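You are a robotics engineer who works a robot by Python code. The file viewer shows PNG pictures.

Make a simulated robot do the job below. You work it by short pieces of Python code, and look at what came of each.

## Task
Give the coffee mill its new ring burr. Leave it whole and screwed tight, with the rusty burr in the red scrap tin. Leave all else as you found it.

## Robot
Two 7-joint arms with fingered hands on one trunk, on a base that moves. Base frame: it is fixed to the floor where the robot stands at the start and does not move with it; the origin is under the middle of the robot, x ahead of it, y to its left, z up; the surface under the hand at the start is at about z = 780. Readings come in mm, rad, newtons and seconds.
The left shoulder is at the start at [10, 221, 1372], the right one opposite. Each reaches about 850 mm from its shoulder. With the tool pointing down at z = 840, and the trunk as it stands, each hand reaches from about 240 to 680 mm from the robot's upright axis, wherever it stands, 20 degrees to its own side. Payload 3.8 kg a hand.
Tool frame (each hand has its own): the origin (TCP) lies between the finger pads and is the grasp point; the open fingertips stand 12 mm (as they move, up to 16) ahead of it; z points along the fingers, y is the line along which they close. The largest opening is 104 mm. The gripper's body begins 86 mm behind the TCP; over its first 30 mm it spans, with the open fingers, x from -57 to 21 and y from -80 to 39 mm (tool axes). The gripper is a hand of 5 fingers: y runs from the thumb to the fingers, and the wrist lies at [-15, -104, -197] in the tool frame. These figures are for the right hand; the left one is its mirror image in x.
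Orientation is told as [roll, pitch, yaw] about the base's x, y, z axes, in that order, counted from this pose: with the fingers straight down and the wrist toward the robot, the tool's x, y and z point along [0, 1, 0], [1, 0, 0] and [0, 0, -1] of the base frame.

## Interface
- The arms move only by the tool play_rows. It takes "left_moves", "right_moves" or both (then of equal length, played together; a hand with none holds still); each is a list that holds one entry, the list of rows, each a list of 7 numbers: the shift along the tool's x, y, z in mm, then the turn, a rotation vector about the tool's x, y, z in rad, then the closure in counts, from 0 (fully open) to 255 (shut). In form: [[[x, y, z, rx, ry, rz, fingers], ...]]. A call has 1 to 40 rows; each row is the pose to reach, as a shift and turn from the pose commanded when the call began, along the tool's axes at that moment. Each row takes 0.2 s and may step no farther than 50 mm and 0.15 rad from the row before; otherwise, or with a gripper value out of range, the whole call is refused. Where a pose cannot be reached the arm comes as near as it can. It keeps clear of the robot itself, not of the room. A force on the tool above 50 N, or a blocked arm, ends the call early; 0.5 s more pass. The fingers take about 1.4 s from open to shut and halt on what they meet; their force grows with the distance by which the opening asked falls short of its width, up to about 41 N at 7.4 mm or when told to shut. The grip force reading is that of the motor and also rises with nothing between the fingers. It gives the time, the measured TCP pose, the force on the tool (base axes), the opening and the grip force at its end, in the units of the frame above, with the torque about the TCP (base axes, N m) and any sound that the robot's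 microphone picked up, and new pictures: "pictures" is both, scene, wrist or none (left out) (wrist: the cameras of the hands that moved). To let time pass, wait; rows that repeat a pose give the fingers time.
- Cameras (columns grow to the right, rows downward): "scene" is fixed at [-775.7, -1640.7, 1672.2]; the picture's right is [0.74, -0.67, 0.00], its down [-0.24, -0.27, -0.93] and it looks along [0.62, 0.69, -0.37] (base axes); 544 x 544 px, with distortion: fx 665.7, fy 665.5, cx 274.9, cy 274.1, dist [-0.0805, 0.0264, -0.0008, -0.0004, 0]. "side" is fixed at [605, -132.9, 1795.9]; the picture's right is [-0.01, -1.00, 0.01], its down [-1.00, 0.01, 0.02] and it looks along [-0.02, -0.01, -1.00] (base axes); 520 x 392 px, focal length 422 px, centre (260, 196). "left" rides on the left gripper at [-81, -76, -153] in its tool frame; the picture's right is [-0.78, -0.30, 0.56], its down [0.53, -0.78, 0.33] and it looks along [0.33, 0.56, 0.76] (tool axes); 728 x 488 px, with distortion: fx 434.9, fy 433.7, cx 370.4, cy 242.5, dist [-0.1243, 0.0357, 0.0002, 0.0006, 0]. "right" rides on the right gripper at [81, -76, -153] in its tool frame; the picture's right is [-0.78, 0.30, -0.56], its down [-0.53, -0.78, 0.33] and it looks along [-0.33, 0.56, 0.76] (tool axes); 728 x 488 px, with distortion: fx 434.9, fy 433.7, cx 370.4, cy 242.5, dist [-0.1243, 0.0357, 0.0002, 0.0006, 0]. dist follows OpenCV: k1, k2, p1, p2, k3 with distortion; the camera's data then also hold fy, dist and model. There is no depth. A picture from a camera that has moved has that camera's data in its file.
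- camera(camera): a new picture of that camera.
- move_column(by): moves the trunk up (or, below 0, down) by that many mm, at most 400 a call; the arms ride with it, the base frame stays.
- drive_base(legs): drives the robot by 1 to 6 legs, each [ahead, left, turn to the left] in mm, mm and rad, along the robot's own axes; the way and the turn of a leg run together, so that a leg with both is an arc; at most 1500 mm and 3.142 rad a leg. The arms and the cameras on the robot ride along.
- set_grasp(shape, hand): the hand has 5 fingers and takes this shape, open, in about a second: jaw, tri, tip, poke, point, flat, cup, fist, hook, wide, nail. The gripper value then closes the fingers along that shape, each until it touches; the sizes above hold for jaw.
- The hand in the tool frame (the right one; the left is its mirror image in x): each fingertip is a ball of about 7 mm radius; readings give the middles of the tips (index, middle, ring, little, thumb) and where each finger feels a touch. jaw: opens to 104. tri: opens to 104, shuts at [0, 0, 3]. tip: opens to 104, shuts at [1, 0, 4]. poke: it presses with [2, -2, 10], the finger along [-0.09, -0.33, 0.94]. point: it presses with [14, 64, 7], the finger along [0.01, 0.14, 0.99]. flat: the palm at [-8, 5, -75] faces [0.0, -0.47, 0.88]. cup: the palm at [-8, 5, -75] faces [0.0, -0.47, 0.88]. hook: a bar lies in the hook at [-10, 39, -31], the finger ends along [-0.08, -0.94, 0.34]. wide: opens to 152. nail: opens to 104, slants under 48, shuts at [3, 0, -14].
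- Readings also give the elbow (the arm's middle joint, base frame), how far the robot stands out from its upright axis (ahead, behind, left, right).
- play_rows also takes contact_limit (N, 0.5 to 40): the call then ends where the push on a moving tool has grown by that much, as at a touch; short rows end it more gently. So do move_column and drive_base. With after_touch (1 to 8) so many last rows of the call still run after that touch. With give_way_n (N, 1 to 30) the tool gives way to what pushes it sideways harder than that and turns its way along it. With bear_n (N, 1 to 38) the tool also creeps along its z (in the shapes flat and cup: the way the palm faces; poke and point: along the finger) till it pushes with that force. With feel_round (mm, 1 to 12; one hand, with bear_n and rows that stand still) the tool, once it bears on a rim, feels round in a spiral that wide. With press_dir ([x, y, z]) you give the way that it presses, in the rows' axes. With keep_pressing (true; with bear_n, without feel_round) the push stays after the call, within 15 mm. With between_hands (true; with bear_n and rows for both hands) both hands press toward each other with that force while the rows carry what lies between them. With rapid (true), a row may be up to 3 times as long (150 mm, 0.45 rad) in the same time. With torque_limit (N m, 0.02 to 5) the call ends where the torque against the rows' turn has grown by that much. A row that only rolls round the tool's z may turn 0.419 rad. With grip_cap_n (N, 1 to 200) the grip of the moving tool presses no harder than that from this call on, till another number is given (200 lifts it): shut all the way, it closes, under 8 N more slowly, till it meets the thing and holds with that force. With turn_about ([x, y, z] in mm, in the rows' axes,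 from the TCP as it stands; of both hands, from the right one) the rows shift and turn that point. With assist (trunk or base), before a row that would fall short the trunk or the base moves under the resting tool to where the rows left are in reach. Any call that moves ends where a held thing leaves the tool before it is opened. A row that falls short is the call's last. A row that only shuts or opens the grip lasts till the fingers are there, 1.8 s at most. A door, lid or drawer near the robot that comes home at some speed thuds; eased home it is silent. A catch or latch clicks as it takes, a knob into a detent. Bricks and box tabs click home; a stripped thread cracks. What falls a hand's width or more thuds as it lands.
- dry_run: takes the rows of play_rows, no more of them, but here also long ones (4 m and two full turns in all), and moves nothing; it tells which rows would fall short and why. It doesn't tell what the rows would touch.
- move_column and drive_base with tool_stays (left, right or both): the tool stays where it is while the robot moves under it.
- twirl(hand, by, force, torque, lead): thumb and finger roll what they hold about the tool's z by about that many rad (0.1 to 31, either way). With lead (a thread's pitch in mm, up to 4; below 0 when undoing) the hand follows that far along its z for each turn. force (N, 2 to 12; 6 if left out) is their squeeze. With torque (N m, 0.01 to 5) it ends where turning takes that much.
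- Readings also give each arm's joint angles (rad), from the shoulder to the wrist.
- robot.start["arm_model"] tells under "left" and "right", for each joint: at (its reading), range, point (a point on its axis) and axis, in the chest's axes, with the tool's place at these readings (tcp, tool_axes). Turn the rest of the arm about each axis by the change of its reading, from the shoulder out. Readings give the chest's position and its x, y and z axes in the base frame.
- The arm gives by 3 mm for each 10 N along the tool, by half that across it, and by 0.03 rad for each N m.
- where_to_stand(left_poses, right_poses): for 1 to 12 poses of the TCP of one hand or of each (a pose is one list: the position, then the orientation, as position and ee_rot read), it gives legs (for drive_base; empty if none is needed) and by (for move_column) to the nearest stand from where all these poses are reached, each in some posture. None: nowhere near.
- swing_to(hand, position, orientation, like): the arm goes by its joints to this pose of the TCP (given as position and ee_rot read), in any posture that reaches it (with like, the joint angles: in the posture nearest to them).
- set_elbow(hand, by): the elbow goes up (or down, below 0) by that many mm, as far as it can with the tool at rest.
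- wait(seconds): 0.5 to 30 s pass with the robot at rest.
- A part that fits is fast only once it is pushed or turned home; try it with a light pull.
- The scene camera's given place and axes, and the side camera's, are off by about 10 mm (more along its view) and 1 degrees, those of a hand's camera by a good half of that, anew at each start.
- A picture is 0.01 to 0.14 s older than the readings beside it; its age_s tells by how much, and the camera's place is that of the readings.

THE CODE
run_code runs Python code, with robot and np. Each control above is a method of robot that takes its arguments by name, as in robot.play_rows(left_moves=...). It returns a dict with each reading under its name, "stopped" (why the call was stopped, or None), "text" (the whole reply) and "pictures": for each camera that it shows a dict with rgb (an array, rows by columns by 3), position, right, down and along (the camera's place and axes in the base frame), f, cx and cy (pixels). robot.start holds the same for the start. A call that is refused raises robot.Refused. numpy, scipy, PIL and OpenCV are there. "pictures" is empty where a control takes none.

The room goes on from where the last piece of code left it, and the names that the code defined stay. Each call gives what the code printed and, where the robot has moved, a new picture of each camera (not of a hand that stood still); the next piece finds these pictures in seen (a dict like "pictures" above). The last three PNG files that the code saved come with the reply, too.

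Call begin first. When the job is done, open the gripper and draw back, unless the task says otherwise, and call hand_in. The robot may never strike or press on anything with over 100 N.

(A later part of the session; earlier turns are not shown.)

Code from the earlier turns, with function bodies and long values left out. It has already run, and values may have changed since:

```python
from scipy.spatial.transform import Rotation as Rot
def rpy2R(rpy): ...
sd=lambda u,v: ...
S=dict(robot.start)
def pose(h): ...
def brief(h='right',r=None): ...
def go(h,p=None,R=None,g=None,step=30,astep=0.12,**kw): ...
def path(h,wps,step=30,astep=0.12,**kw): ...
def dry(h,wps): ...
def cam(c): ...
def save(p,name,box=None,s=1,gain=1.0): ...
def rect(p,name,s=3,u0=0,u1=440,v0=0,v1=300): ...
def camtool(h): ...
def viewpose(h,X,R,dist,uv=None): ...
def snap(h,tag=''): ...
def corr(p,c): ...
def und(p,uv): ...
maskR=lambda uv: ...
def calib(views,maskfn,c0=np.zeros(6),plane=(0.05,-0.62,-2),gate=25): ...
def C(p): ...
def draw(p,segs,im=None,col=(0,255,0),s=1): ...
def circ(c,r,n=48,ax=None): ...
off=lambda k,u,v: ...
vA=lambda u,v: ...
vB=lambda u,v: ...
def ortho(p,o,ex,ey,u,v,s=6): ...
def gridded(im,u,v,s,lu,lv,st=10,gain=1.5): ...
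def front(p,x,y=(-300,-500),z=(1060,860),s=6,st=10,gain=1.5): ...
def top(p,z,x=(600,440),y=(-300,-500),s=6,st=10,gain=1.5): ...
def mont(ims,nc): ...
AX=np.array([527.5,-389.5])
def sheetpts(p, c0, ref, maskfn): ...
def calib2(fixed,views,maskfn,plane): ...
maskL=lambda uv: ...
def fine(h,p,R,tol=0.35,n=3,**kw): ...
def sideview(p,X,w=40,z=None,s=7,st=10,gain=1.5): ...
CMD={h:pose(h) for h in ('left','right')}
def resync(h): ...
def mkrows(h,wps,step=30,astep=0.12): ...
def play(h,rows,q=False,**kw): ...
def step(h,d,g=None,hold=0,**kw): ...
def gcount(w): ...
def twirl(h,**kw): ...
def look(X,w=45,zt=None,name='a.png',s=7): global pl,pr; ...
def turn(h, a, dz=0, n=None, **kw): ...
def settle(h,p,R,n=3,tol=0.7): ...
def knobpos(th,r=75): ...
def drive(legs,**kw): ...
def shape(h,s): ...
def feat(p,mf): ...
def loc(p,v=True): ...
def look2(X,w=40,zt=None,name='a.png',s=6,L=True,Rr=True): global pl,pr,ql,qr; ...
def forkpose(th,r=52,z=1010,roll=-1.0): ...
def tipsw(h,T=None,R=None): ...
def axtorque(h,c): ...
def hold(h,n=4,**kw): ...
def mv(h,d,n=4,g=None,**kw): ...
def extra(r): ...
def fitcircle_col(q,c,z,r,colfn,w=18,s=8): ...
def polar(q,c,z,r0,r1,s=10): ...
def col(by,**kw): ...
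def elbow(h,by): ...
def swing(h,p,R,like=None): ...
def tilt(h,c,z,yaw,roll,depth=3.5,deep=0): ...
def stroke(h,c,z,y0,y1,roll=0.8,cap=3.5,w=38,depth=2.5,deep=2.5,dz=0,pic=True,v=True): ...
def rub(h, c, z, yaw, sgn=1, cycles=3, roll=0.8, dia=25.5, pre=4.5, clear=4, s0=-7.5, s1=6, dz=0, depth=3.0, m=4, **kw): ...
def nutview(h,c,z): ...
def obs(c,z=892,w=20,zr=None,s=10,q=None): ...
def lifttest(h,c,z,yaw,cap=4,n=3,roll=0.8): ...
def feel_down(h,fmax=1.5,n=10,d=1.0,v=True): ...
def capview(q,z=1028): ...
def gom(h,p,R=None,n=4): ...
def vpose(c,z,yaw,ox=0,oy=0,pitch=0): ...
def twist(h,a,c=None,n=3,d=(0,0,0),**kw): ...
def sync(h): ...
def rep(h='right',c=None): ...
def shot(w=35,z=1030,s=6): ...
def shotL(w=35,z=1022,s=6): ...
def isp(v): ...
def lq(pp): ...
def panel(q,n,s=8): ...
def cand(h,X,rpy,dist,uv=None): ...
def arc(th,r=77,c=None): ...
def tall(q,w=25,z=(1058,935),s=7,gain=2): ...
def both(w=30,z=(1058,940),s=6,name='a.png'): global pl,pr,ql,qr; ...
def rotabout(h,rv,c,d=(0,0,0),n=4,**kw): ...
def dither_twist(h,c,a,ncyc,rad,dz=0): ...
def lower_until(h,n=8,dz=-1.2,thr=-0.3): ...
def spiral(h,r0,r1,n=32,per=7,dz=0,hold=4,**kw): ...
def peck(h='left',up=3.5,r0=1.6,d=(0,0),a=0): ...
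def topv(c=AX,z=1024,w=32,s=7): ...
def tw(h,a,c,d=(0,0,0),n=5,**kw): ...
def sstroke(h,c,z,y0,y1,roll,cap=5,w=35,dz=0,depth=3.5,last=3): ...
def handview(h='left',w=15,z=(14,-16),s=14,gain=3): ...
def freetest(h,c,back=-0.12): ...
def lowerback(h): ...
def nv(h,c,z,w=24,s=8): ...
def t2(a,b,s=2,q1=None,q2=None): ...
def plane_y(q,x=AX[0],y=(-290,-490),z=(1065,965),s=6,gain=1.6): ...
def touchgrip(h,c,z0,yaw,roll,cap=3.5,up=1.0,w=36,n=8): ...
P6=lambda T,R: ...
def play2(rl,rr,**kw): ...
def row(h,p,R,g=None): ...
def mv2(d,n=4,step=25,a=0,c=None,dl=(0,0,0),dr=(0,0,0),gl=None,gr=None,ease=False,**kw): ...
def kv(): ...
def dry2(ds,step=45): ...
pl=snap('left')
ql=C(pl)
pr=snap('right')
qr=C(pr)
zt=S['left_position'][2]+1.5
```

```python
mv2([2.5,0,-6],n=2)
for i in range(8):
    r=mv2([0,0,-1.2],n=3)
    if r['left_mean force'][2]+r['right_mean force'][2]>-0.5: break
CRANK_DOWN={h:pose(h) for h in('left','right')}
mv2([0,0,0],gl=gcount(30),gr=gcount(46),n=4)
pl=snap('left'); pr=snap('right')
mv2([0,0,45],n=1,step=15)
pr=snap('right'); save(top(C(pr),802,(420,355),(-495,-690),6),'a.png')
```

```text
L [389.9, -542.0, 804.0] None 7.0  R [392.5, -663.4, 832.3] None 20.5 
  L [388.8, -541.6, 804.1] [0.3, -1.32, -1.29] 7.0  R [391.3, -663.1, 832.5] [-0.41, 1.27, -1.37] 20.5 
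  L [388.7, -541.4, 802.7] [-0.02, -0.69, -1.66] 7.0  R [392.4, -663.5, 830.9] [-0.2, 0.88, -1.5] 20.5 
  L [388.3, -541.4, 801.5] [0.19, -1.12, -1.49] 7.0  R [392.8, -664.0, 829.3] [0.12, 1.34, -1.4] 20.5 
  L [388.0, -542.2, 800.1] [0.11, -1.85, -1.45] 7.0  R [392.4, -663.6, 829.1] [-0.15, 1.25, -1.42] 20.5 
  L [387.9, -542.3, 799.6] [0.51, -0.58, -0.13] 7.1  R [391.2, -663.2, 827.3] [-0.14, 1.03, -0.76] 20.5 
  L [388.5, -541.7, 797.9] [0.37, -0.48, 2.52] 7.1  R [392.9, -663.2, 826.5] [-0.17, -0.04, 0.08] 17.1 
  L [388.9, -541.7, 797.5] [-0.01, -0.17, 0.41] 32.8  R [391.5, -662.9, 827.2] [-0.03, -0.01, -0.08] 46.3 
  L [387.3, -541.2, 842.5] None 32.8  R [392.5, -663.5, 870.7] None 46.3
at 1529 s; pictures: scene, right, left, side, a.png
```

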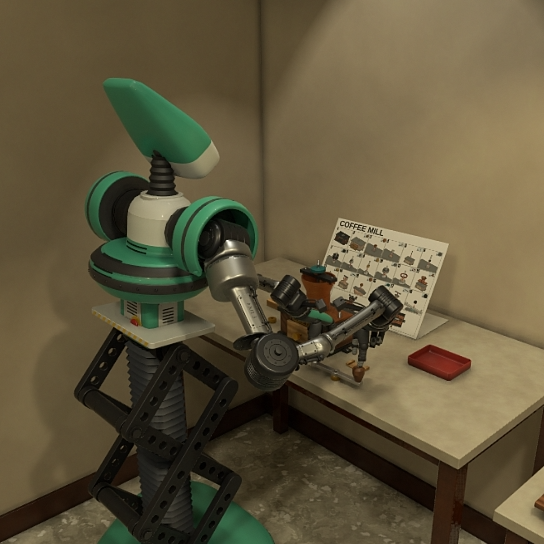

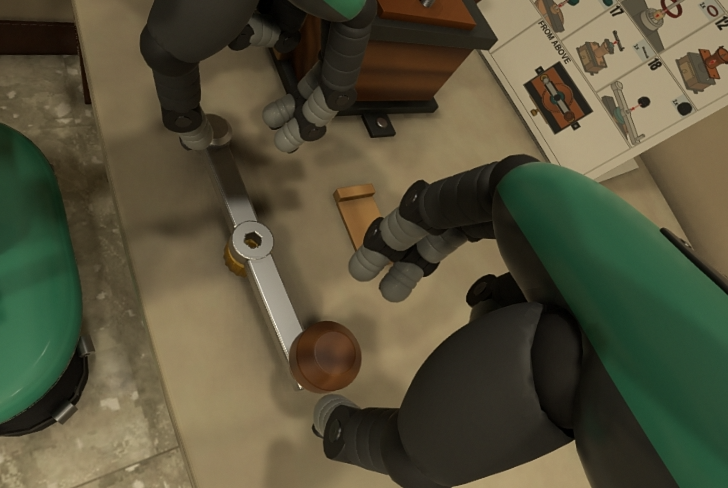

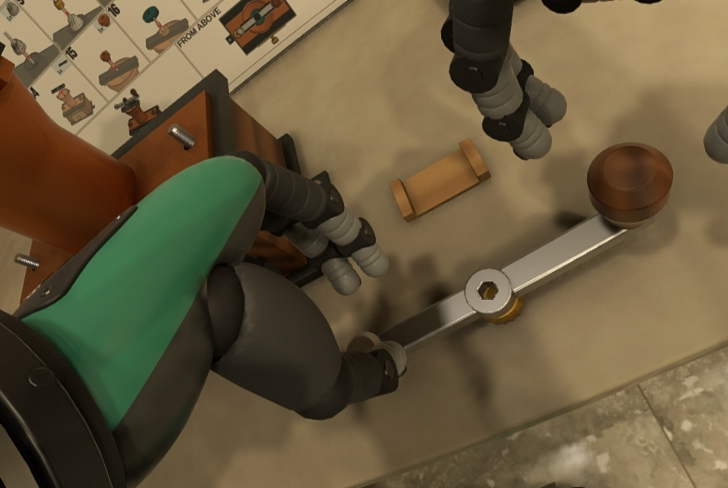

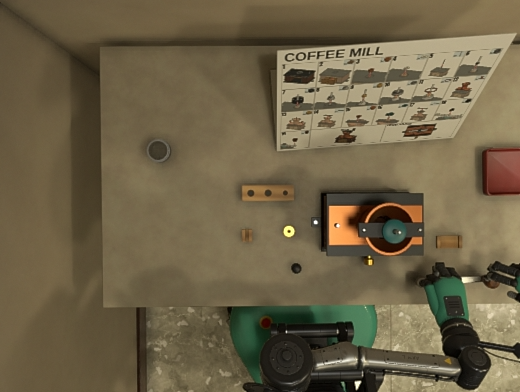

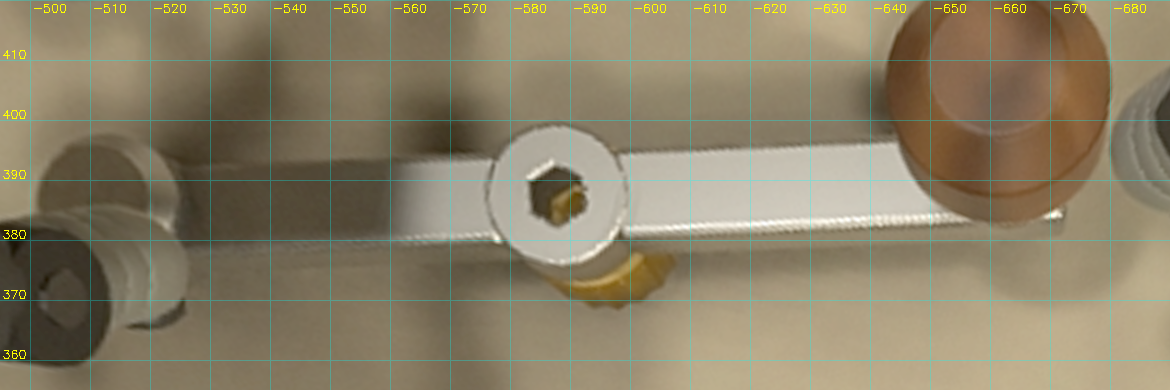

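```python
CRANK_HUB=np.array([387.7,-587.7])
mv2([0,0,85],n=1,step=30); col(140)
go('right',[470,-620,1080],rpy2R([0.3,-0.3,0.6]),q=True)
go('left',[525,-387,1075],rpy2R([0,0,0]),g=gcount(60)); print(S['left_joint angles'])
go('right',[540,-530,1050],rpy2R([0,-0.8,1.0]),q=True); print(S['right_joint angles'])
pl=snap('left'); ql=loc(pl); pr=snap('right'); qr=loc(pr)
save(mont([top(ql,1001.5,(567,487),(-349,-429),7),sideview(qr,[*AX,1005],40,s=7)],2),'a.png')
```

```text
L [388.8, -541.9, 927.1] None 32.8  R [392.2, -663.9, 955.9] None 46.3 
[-423.0, 34.0] [20.7, -299.1, 1351.7] None
t=1536.1 left p=[525.0, -385.1, 1079.8] rot=[-0.005, -0.01, 0.005] F=[-0.1, -0.3, -0.7] M=[0.04, 0.01, -0.02] gap=58.3 gf=0.1 stop=None
[1.288, 0.195, -1.497, 1.632, 0.642, -1.504, 1.436]
[0.115, 0.365, 0.241, 1.541, 1.71, -1.265, -1.358]
left n 3603 E [-1.67 -0.83 -0.32] rot [0.72 2.38 0.67] tcp [ 526.97 -384.47 1079.62]
right n 2496 E [-0.52 -0.6  -0.13] rot [-2.57  1.76 -0.23] tcp [ 540.62 -527.5  1051.03]
at 1538 s; pictures: scene, right, left, side, a.png
```

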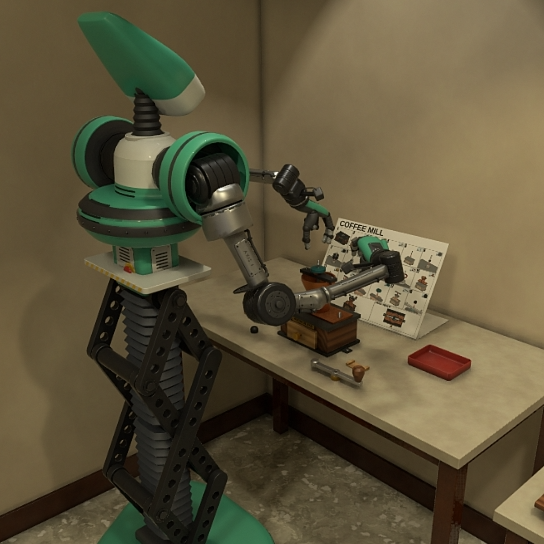

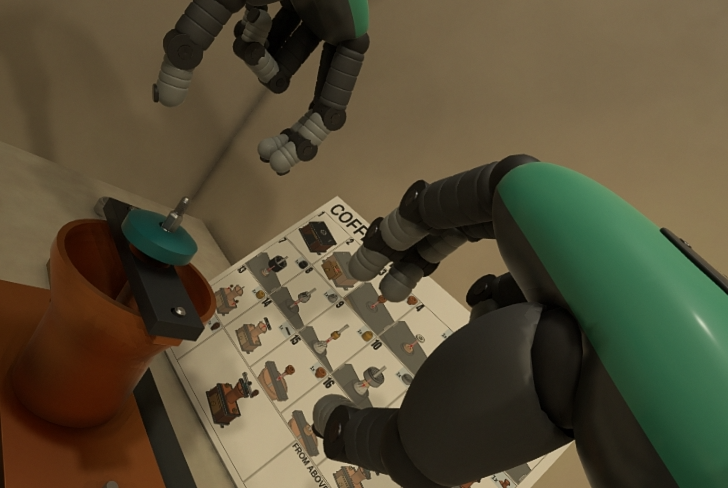

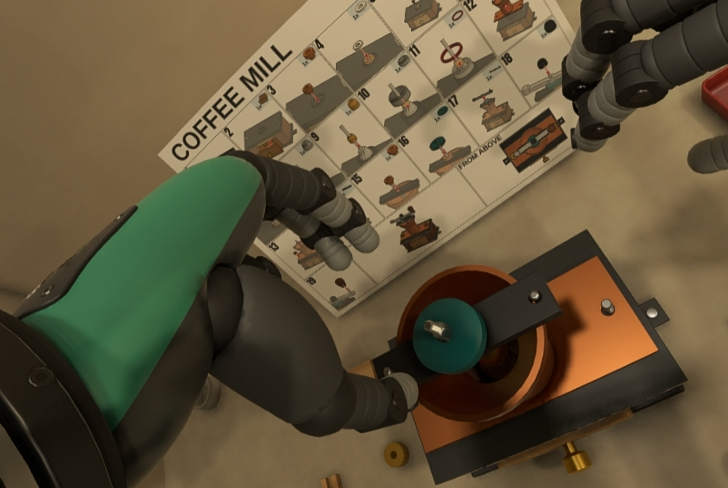

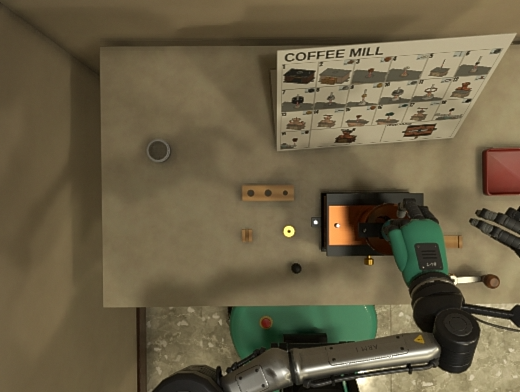

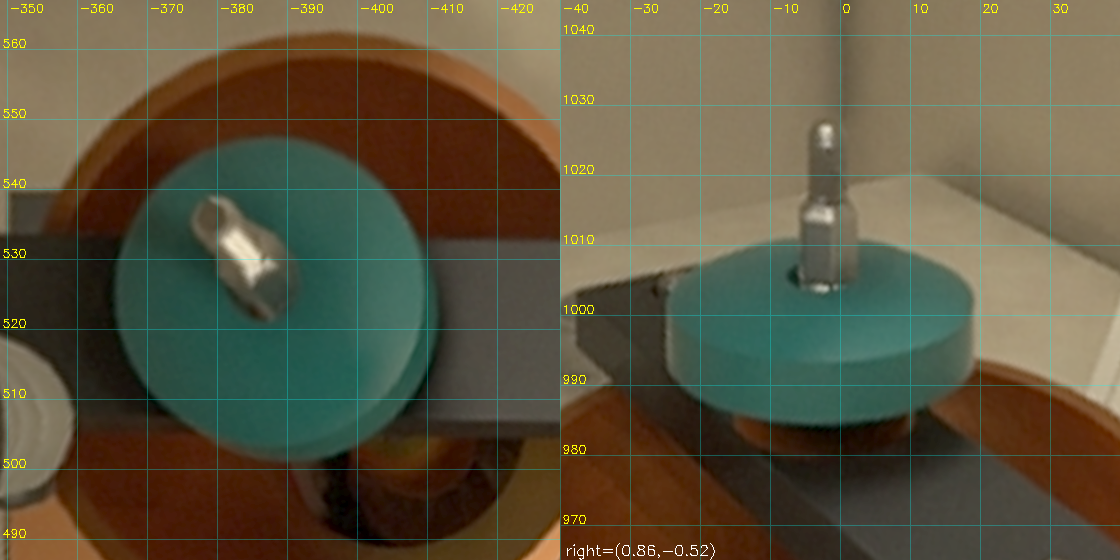

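```python
def settle(h,T,R,n=3,tol=0.8):
    for i in range(n):
        go(h,T,R,q=True); e=pose(h)[0]-T
        if np.linalg.norm(e)<tol and i>0: break
    brief(h)
R0_=rpy2R([0,0,0]); T=np.array([523.6,-387.8,999.8])
go('left',T+[0,0,20],R0_,q=True); go('left',T,R0_,step=6,contact_limit=3,q=True); settle('left',T,R0_)
r=mv('left',[0,0,0],g=255,grip_cap_n=3.5); print(r.get('left_touch'))
TEAL_UP=pose('left')[0].copy()
for i in range(3):
    r=mv('left',[0,0,2.5],n=3)
    if r['left_mean force'][2]<-2.2: break
pr=snap('right'); qr=loc(pr,False); save(sideview(qr,[*AX,1005],45,s=7),'a.png')
```

```text
t=1541.3 left p=[521.7, -388.2, 999.6] rot=[-0.003, 0.003, 0.003] F=[0.6, 0.9, -0.2] M=[-0.02, 0.0, -0.03] gap=58.3 gf=0.1 stop=None
  d [0 0 0] p [521.9, -388.0, 999.1] Fm [0.8, 0.23, 0.0] M [0.04, 0.0, 0.0] gap 34.0 2.6 
[[-8.1, 21.3, 2.0], [8.1, 20.4, 2.9], None, None, [-0.7, -21.1, 1.3]]
  d [0.  0.  2.5] p [521.5, -388.0, 1001.1] Fm [1.4, 0.63, -1.6] M [-0.01, 0.01, -0.01] gap 33.3 3.8 
  d [0.  0.  2.5] p [521.0, -387.5, 1003.8] Fm [2.02, 0.46, -2.89] M [0.03, -0.03, -0.02] gap 33.1 3.7
at 1545 s; pictures: scene, left, side, a.png
```

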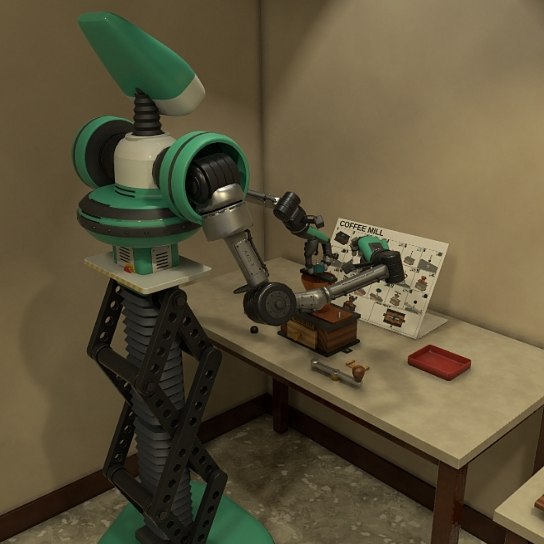

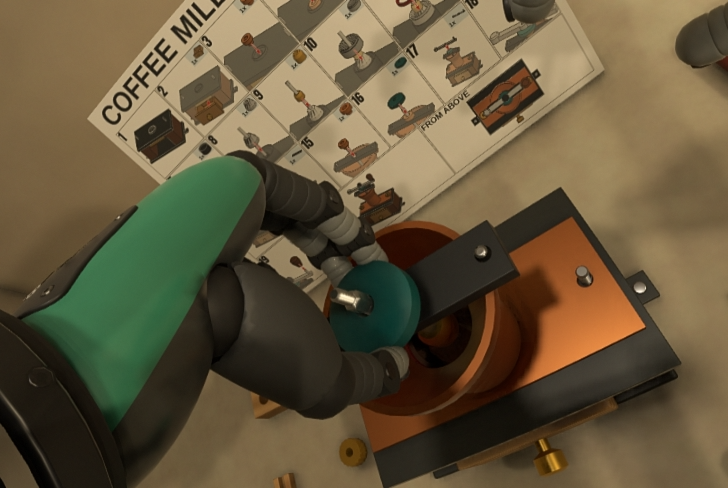

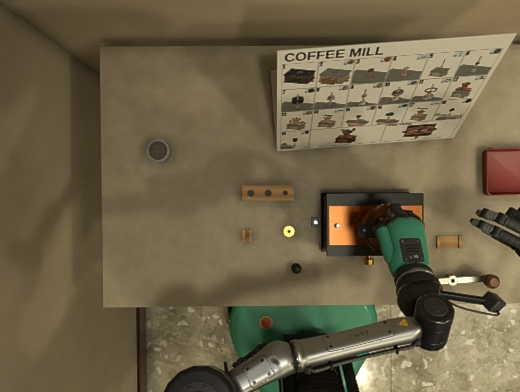

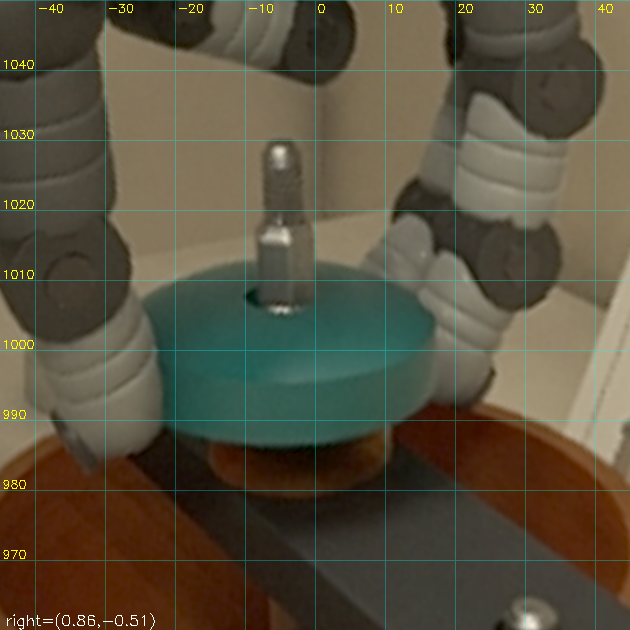

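```python
def settle(h,T,R,n=3,tol=0.9,v=True):
    go(h,T,R,q=True)
    for i in range(n):
        pm=pose(h)[0]; e=pm-T
        if np.linalg.norm(e)<tol: break
        CMD[h]=(CMD[h][0]+0.7*(pm-CMD[h][0]),CMD[h][1]); go(h,T,R,q=True)
    if v: brief(h)
mv('left',[1.5,0,-3.5],n=3); mv('left',[2.2,0.3,0],n=3)
pr=snap('right'); qr=loc(pr,False); ims=[sideview(qr,[*AX,1010],25,s=10)]
for i in range(4):
    r=mv('left',[0,0,2.5],n=3)
    if r['left_mean force'][2]<-1.8: break
pr=snap('right'); qr=loc(pr,False); ims+=[sideview(qr,[*AX,1010],25,s=10)]; save(mont(ims,2),'a.png')
```

```text
d [ 1.5  0.  -3.5] p [522.8, -388.1, 1001.1] Fm [0.15, -0.29, -2.35] M [0.03, 0.0, -0.01] gap 32.6 3.3 
  d [2.2 0.3 0. ] p [524.0, -388.2, 1001.3] Fm [0.07, 0.35, -1.95] M [-0.02, 0.01, 0.0] gap 33.1 3.5 
  d [0.  0.  2.5] p [525.1, -388.0, 1003.1] Fm [0.49, -0.12, -2.49] M [-0.02, 0.03, 0.01] gap 33.3 4.1
at 1548 s; pictures: scene, left, side, a.png
```

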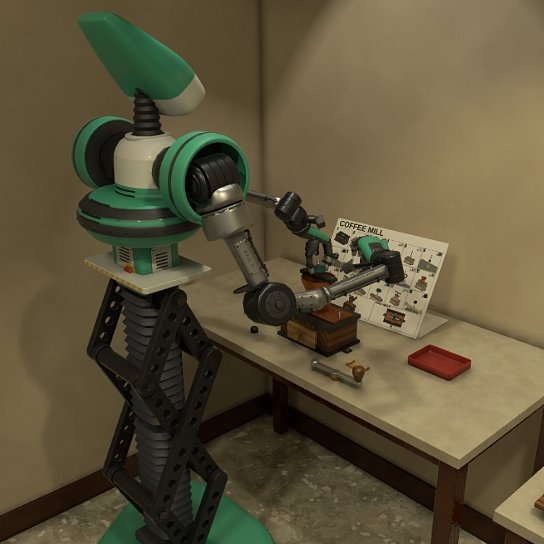

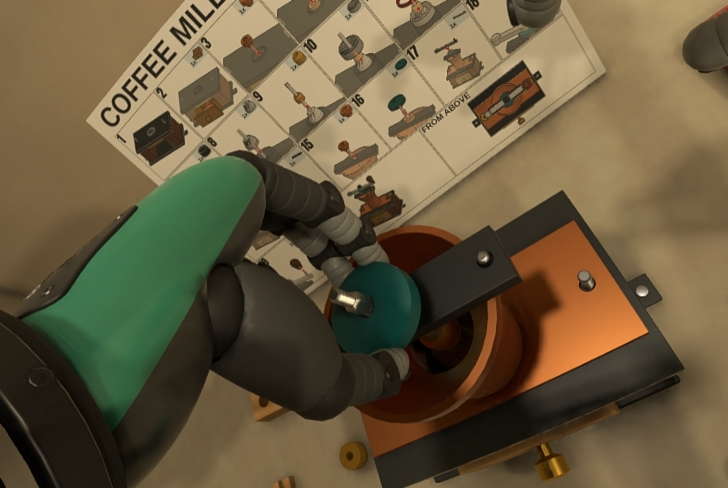

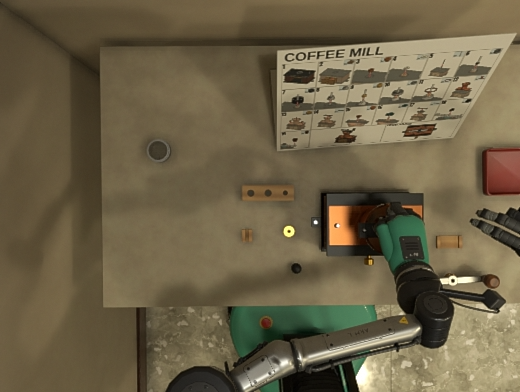

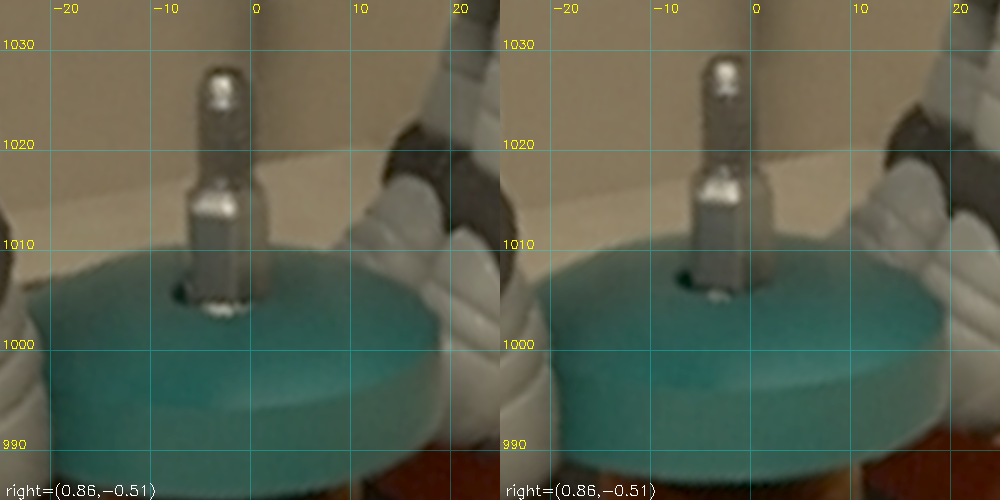

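```python
lower_until('left',6,-1.3,-0.4)
mv('left',[0.8,-1.5,0],n=3)
def tv():
    pl=snap('left'); ql=loc(pl,False); pr=snap('right'); qr=loc(pr,False)
    return [top(ql,1005.3,(540,515),(-377,-402),18,5,2.0),top(qr,1005.3,(540,515),(-377,-402),18,5,2.0)]
save(mont(tv(),2),'a.png')
```

```text
d [ 0.   0.  -1.3] p [524.4, -387.0, 1001.8] Fm [0.28, -0.29, -2.68] M [0.02, 0.0, -0.03] gap 33.4 3.3 
  d [ 0.   0.  -1.3] p [524.6, -388.2, 1000.8] Fm [0.39, 0.06, -0.72] M [0.03, 0.0, 0.01] gap 33.5 2.8 
  d [ 0.   0.  -1.3] p [524.4, -388.1, 1000.3] Fm [-0.11, 0.09, 0.09] M [0.01, 0.0, 0.0] gap 33.8 3.6 
  d [ 0.8 -1.5  0. ] p [526.3, -388.4, 999.4] Fm [-0.05, 0.27, 0.48] M [0.02, 0.03, 0.04] gap 30.9 3.3
at 1552 s; pictures: scene, left, side, a.png
```

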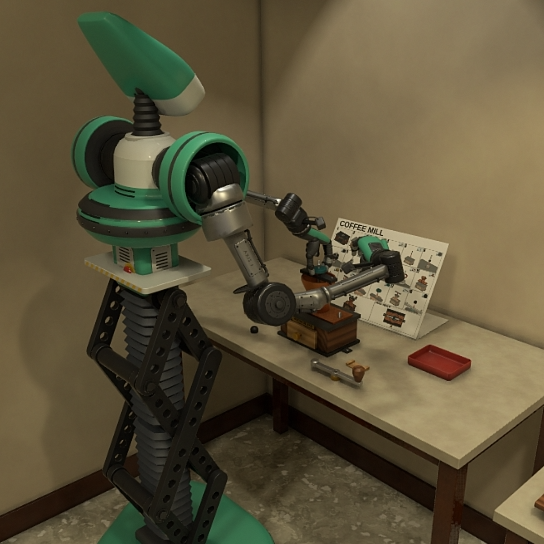

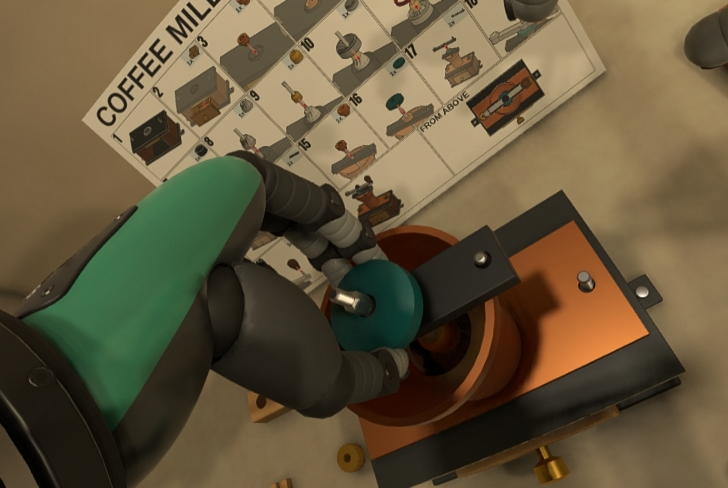

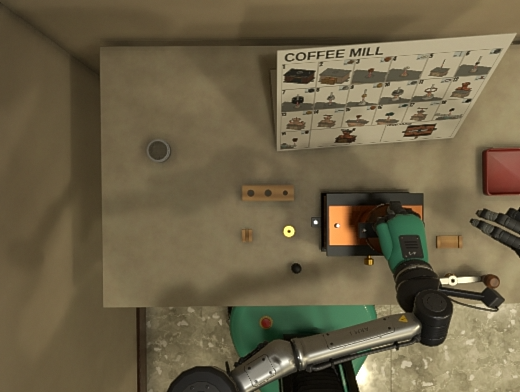

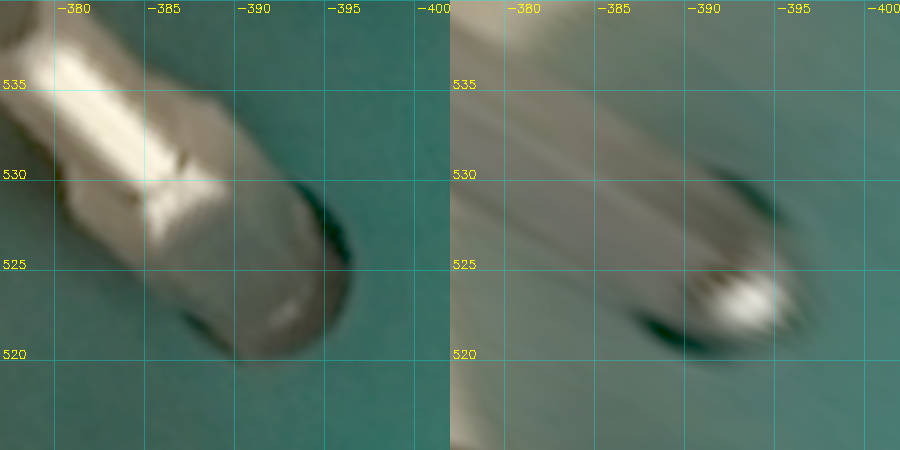

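```python
mv('left',[0,0.6,0],n=1)
for i in range(4):
    r=mv('left',[0,0,2.0],n=3)
    if r['left_mean force'][2]<-1.8: break
pr=snap('right'); qr=loc(pr,False); save(sideview(qr,[*AX,1010],25,s=10),'a.png')
```

```text
d [0.  0.6 0. ] p [525.3, -387.8, 999.1] Fm None M [0.04, 0.01, 0.02] gap 30.8 3.8 
  d [0. 0. 2.] p [527.7, -389.2, 1000.5] Fm [-0.05, -0.07, -1.55] M [-0.01, -0.02, -0.01] gap 31.2 3.7 
  d [0. 0. 2.] p [525.4, -388.7, 1003.2] Fm [0.52, 0.34, -0.2] M [0.01, 0.0, 0.0] gap 31.4 3.4 
  d [0. 0. 2.] p [525.7, -388.3, 1005.9] Fm [0.21, 0.25, -0.55] M [-0.01, -0.01, 0.0] gap 29.5 4.0 
  d [0. 0. 2.] p [527.4, -387.7, 1007.3] Fm [-0.19, 0.17, -0.12] M [0.0, 0.0, -0.04] gap 29.1 3.9
at 1556 s; pictures: scene, left, side, a.png
```

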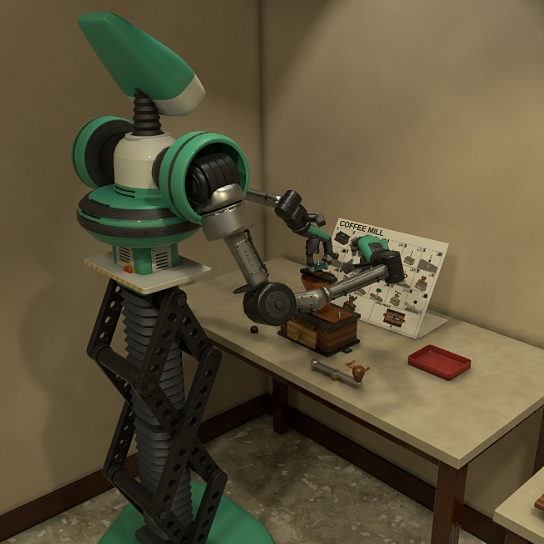

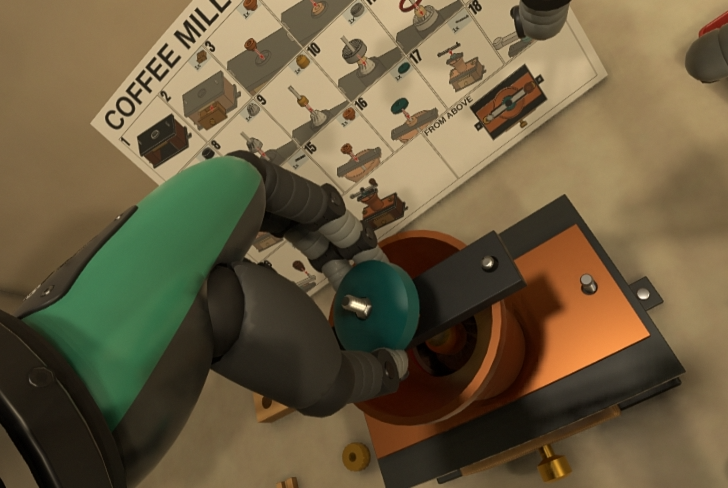

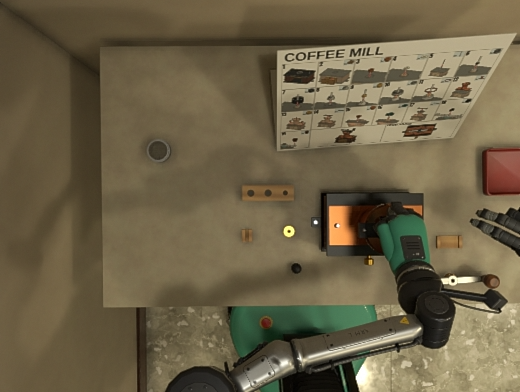

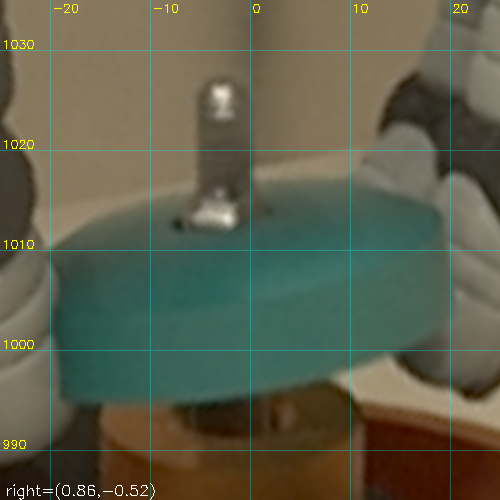

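```python
for i in range(5):
    r=mv('left',[0,0,6],n=3)
    if r['left_mean force'][2]<-1.5: break
print(r.get('left_touch'))
pr=snap('right'); qr=loc(pr,False); save(sideview(qr,[*AX,1020],45,s=8),'a.png')
```

```text
d [0 0 6] p [526.6, -388.6, 1012.8] Fm [-0.26, 0.06, -0.16] M [0.01, 0.0, 0.01] gap 29.5 3.2 
  d [0 0 6] p [526.8, -388.6, 1019.1] Fm [0.18, 0.27, 0.18] M [0.03, 0.0, -0.01] gap 29.5 3.8 
  d [0 0 6] p [525.5, -387.5, 1024.7] Fm [-0.26, 0.03, -0.09] M [0.02, 0.03, -0.03] gap 30.3 2.7 
  d [0 0 6] p [528.0, -388.2, 1029.7] Fm [-0.26, 0.23, -0.23] M [0.0, 0.0, -0.02] gap 30.3 3.1 
  d [0 0 6] p [526.6, -388.1, 1037.6] Fm [-0.19, -0.36, -0.22] M [0.0, -0.01, 0.04] gap 30.4 3.3 
[[-9.0, 19.9, -1.2], [6.5, 17.6, 2.7], None, None, [-1.1, -21.2, 2.3]]
at 1559 s; pictures: scene, left, side, a.png
```

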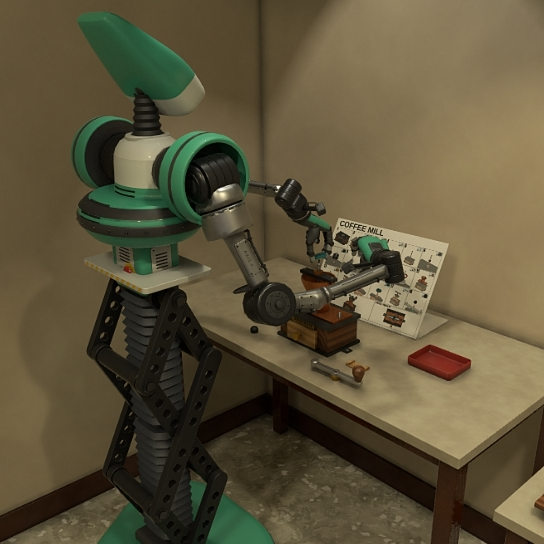

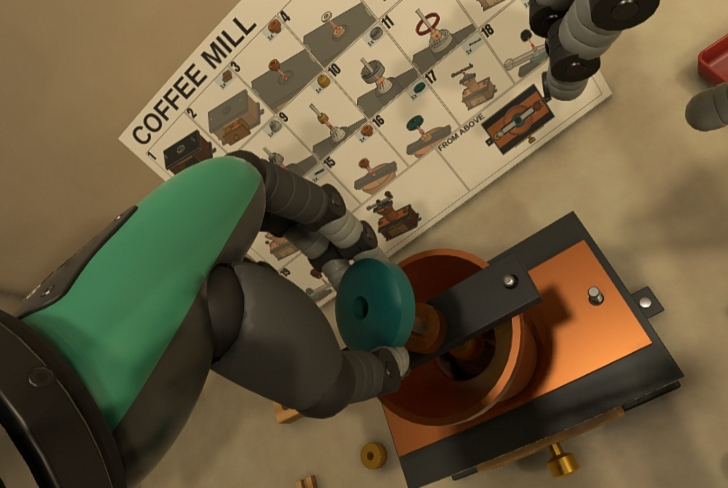

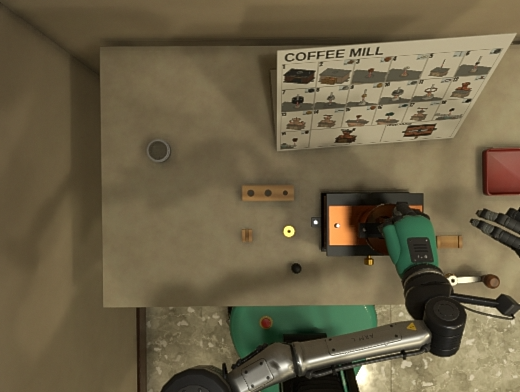

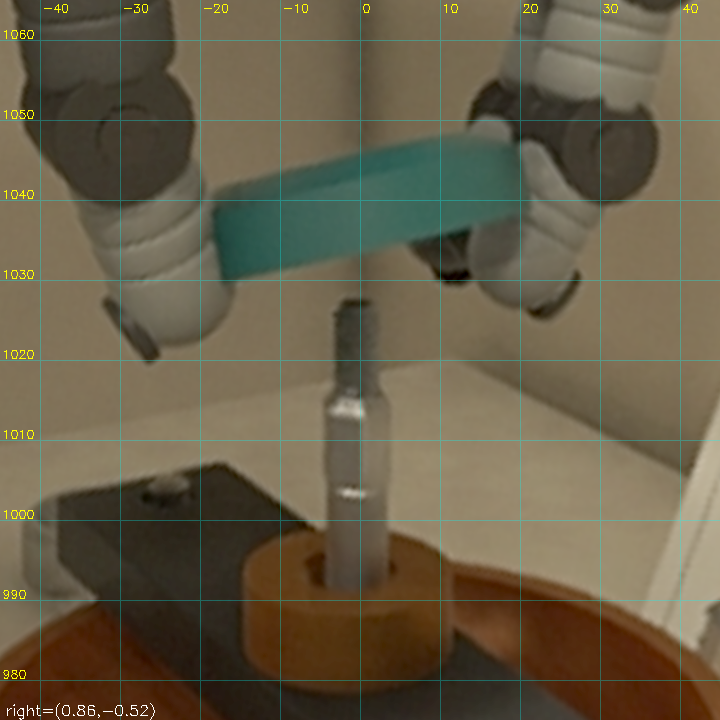

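```python
def glide(h,T,R=None,step=14,**kw):
    p0,R0=CMD[h]; R=R0 if R is None else R; T=np.array(T,float); rv=Rot.from_matrix(R@R0.T).as_rotvec()
    m=max(2,int(np.ceil(np.linalg.norm(T-p0)/step)),int(np.ceil(np.linalg.norm(rv)/0.07)))
    m=min(m,38)
    wps=[(p0+(T-p0)*s,Rot.from_rotvec(rv*s).as_matrix()@R0) for s in (1-np.cos(np.pi*np.arange(1,m+1)/m))/2]
    r=play(h,mkrows(h,wps+[wps[-1]]*2,step=49,astep=0.149),q=True,**kw); print('  p',S[h+'_position'],'Fm',r.get(h+'_mean force'),'gap',S[h+'_finger_gap'],r['stopped'] or ''); return r
mv('left',[0,0,10],n=1)
Rt=Rot.from_rotvec(np.array([0.52,0.86,0])*0.16).as_matrix()@rpy2R([0,0,0])
glide('left',[560,-200,1040],Rt,step=16); r=glide('left',[597.5,-140,850],step=16); print(r.get('left_touch'),S['left_joint angles'])
pl=snap('left'); ql=loc(pl); save(mont([top(ql,800,(640,560),(-100,-180),6),top(ql,856,(640,560),(-100,-180),6)],2),'a.png')
```

```text
d [ 0  0 10] p [525.8, -390.2, 1046.2] Fm None M [-0.01, -0.03, 0.0] gap 31.0 3.3 
  p [561.6, -200.3, 1040.3] Fm [-0.03, 0.29, -0.36] gap 30.1 
  p [597.0, -138.3, 851.2] Fm [0.03, -0.24, -0.51] gap 29.1 
[[-8.7, 20.5, -2.6], [8.8, 17.5, 2.7], None, None, [-0.1, -21.9, 1.9]] [1.03, 0.506, -1.604, 1.18, 0.681, -0.862, 1.035]
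left n 128 E [-0.67  1.61 -0.03] rot [-0.6  -0.07 -0.56] tcp [ 597.67 -139.91  851.23]
at 1566 s; pictures: scene, left, side, a.png
```

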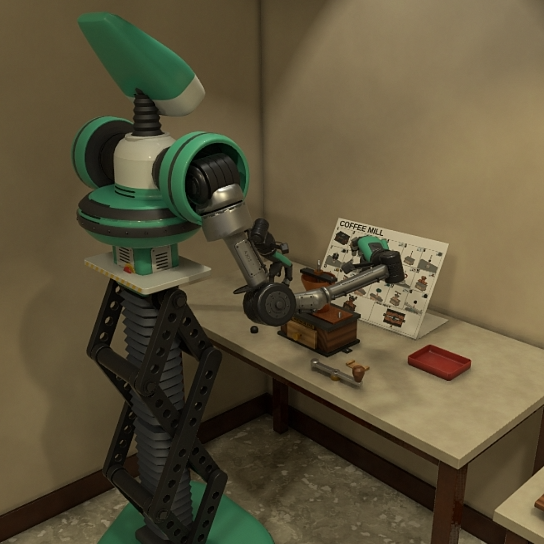

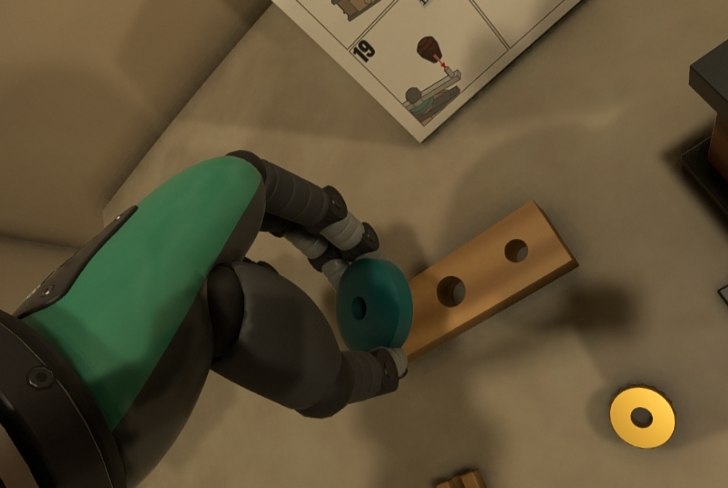

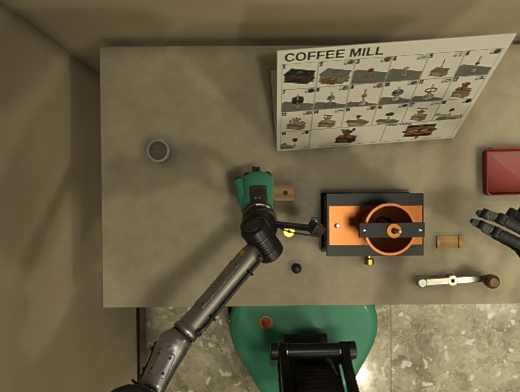

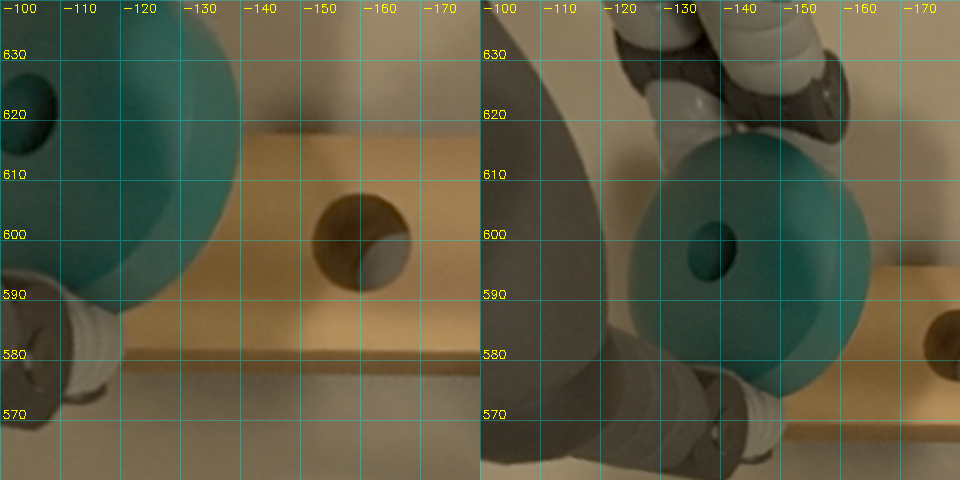

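```python
Rt2=Rot.from_rotvec([0.15,-0.05,0]).as_matrix()@Rt
glide('left',[600,-140,815],Rt2,step=8)
for i in range(14):
    r=mv('left',[0,0,-1.5],n=3)
    if r['left_mean force'][2]>1.0: break
p_t=snap('left'); save(p_t['rgb'],'l.png',(270,200,520,400),4,1.5)
```

```text
p [600.4, -139.6, 816.2] Fm [-0.3, -0.06, 0.47] gap 29.4 
  d [ 0.   0.  -1.5] p [601.5, -140.3, 815.2] Fm [0.76, 0.0, 1.95] M [0.02, -0.06, 0.02] gap 29.9 3.0
at 1568 s; pictures: scene, left, side, l.png
```

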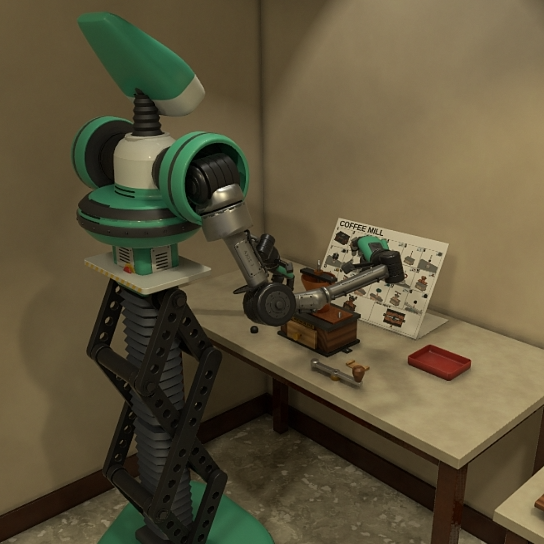

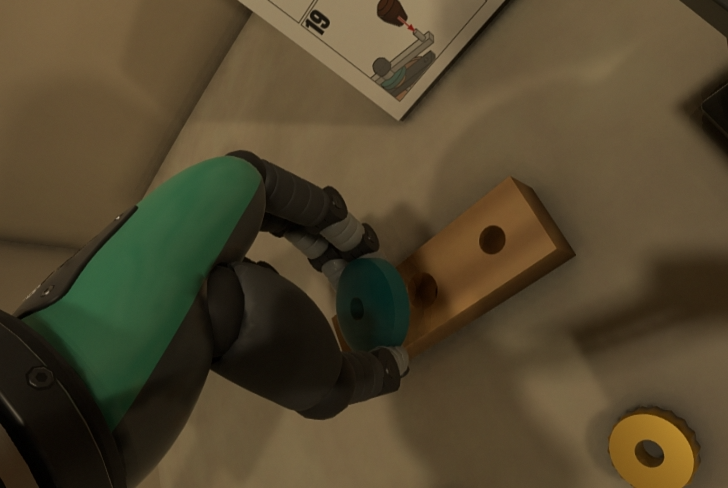

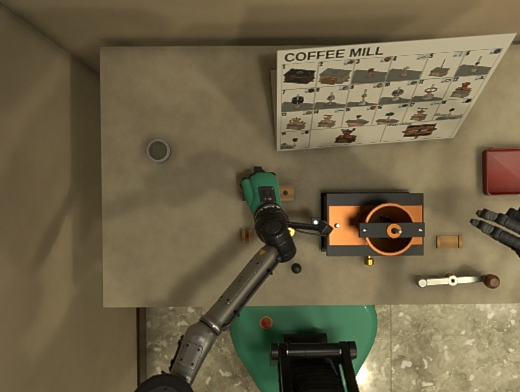

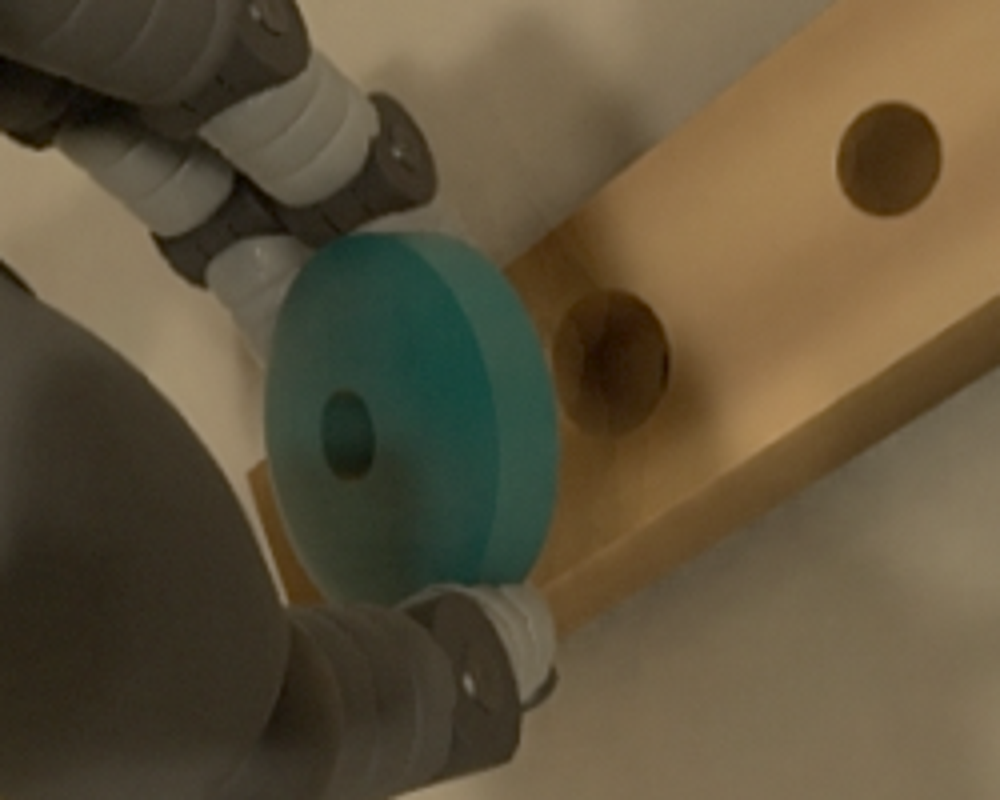

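```python
mv('left',[1,0,0],g=gcount(35),n=3)
for i in range(5):
    r=mv('left',[0,0,-1.5],n=3)
    if r['left_mean force'][2]>1.0: break
p1_=snap('left')
mv('left',[0,0,0],g=gcount(40),n=3)
for i in range(4):
    if S['left_position'][2]<806: break
    r=mv('left',[0,0,-1.5],n=3)
    if r['left_mean force'][2]>1.0: break
p2_=snap('left'); mv('left',[0,0,0],g=gcount(48),n=2); mv('left',[0,0,0],g=gcount(62),n=2); mv('left',[0,0,30],n=1)
p3_=snap('left'); save(mont([p['rgb'][200:400,270:520] for p in(p1_,p2_,p3_)],3),'l.png',None,2,1.6)
save(top(C(p3_),809,(640,560),(-100,-180),7),'a.png')
```

```text
d [1 0 0] p [601.4, -138.9, 813.8] Fm [0.47, 0.04, 1.43] M [0.03, 0.04, -0.01] gap 34.3 0.0 
  d [ 0.   0.  -1.5] p [601.3, -139.8, 813.0] Fm [0.66, 0.15, 1.23] M [-0.01, -0.01, 0.01] gap 34.3 0.0 
  d [0 0 0] p [601.0, -139.7, 812.5] Fm [0.31, 0.05, 0.12] M [0.0, 0.03, 0.01] gap 38.0 0.0 
  d [ 0.   0.  -1.5] p [601.2, -138.9, 810.4] Fm [0.04, 0.06, -0.26] M [0.01, 0.0, 0.0] gap 38.0 0.1 
  d [ 0.   0.  -1.5] p [602.0, -139.3, 807.8] Fm [0.41, 0.1, 0.05] M [0.0, -0.02, 0.02] gap 38.0 0.2 
  d [ 0.   0.  -1.5] p [601.3, -139.7, 808.2] Fm [0.28, -0.18, -0.03] M [0.01, -0.02, 0.01] gap 38.0 0.1 
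  d [ 0.   0.  -1.5] p [601.6, -139.6, 806.2] Fm [-0.02, -0.14, -0.36] M [-0.01, 0.04, -0.02] gap 38.0 0.1 
  d [0 0 0] p [601.7, -139.3, 806.3] Fm [0.03, 0.28, -0.03] M [0.01, 0.03, 0.0] gap 48.4 0.1 
  d [0 0 0] p [601.6, -139.4, 806.3] Fm [0.04, -0.2, -0.23] M [-0.01, 0.02, -0.03] gap 61.0 0.1 
  d [ 0  0 30] p [600.9, -139.1, 837.7] Fm None M [0.0, 0.0, 0.03] gap 61.3 0.1
at 1576 s; pictures: scene, left, side, l.png, a.png
```

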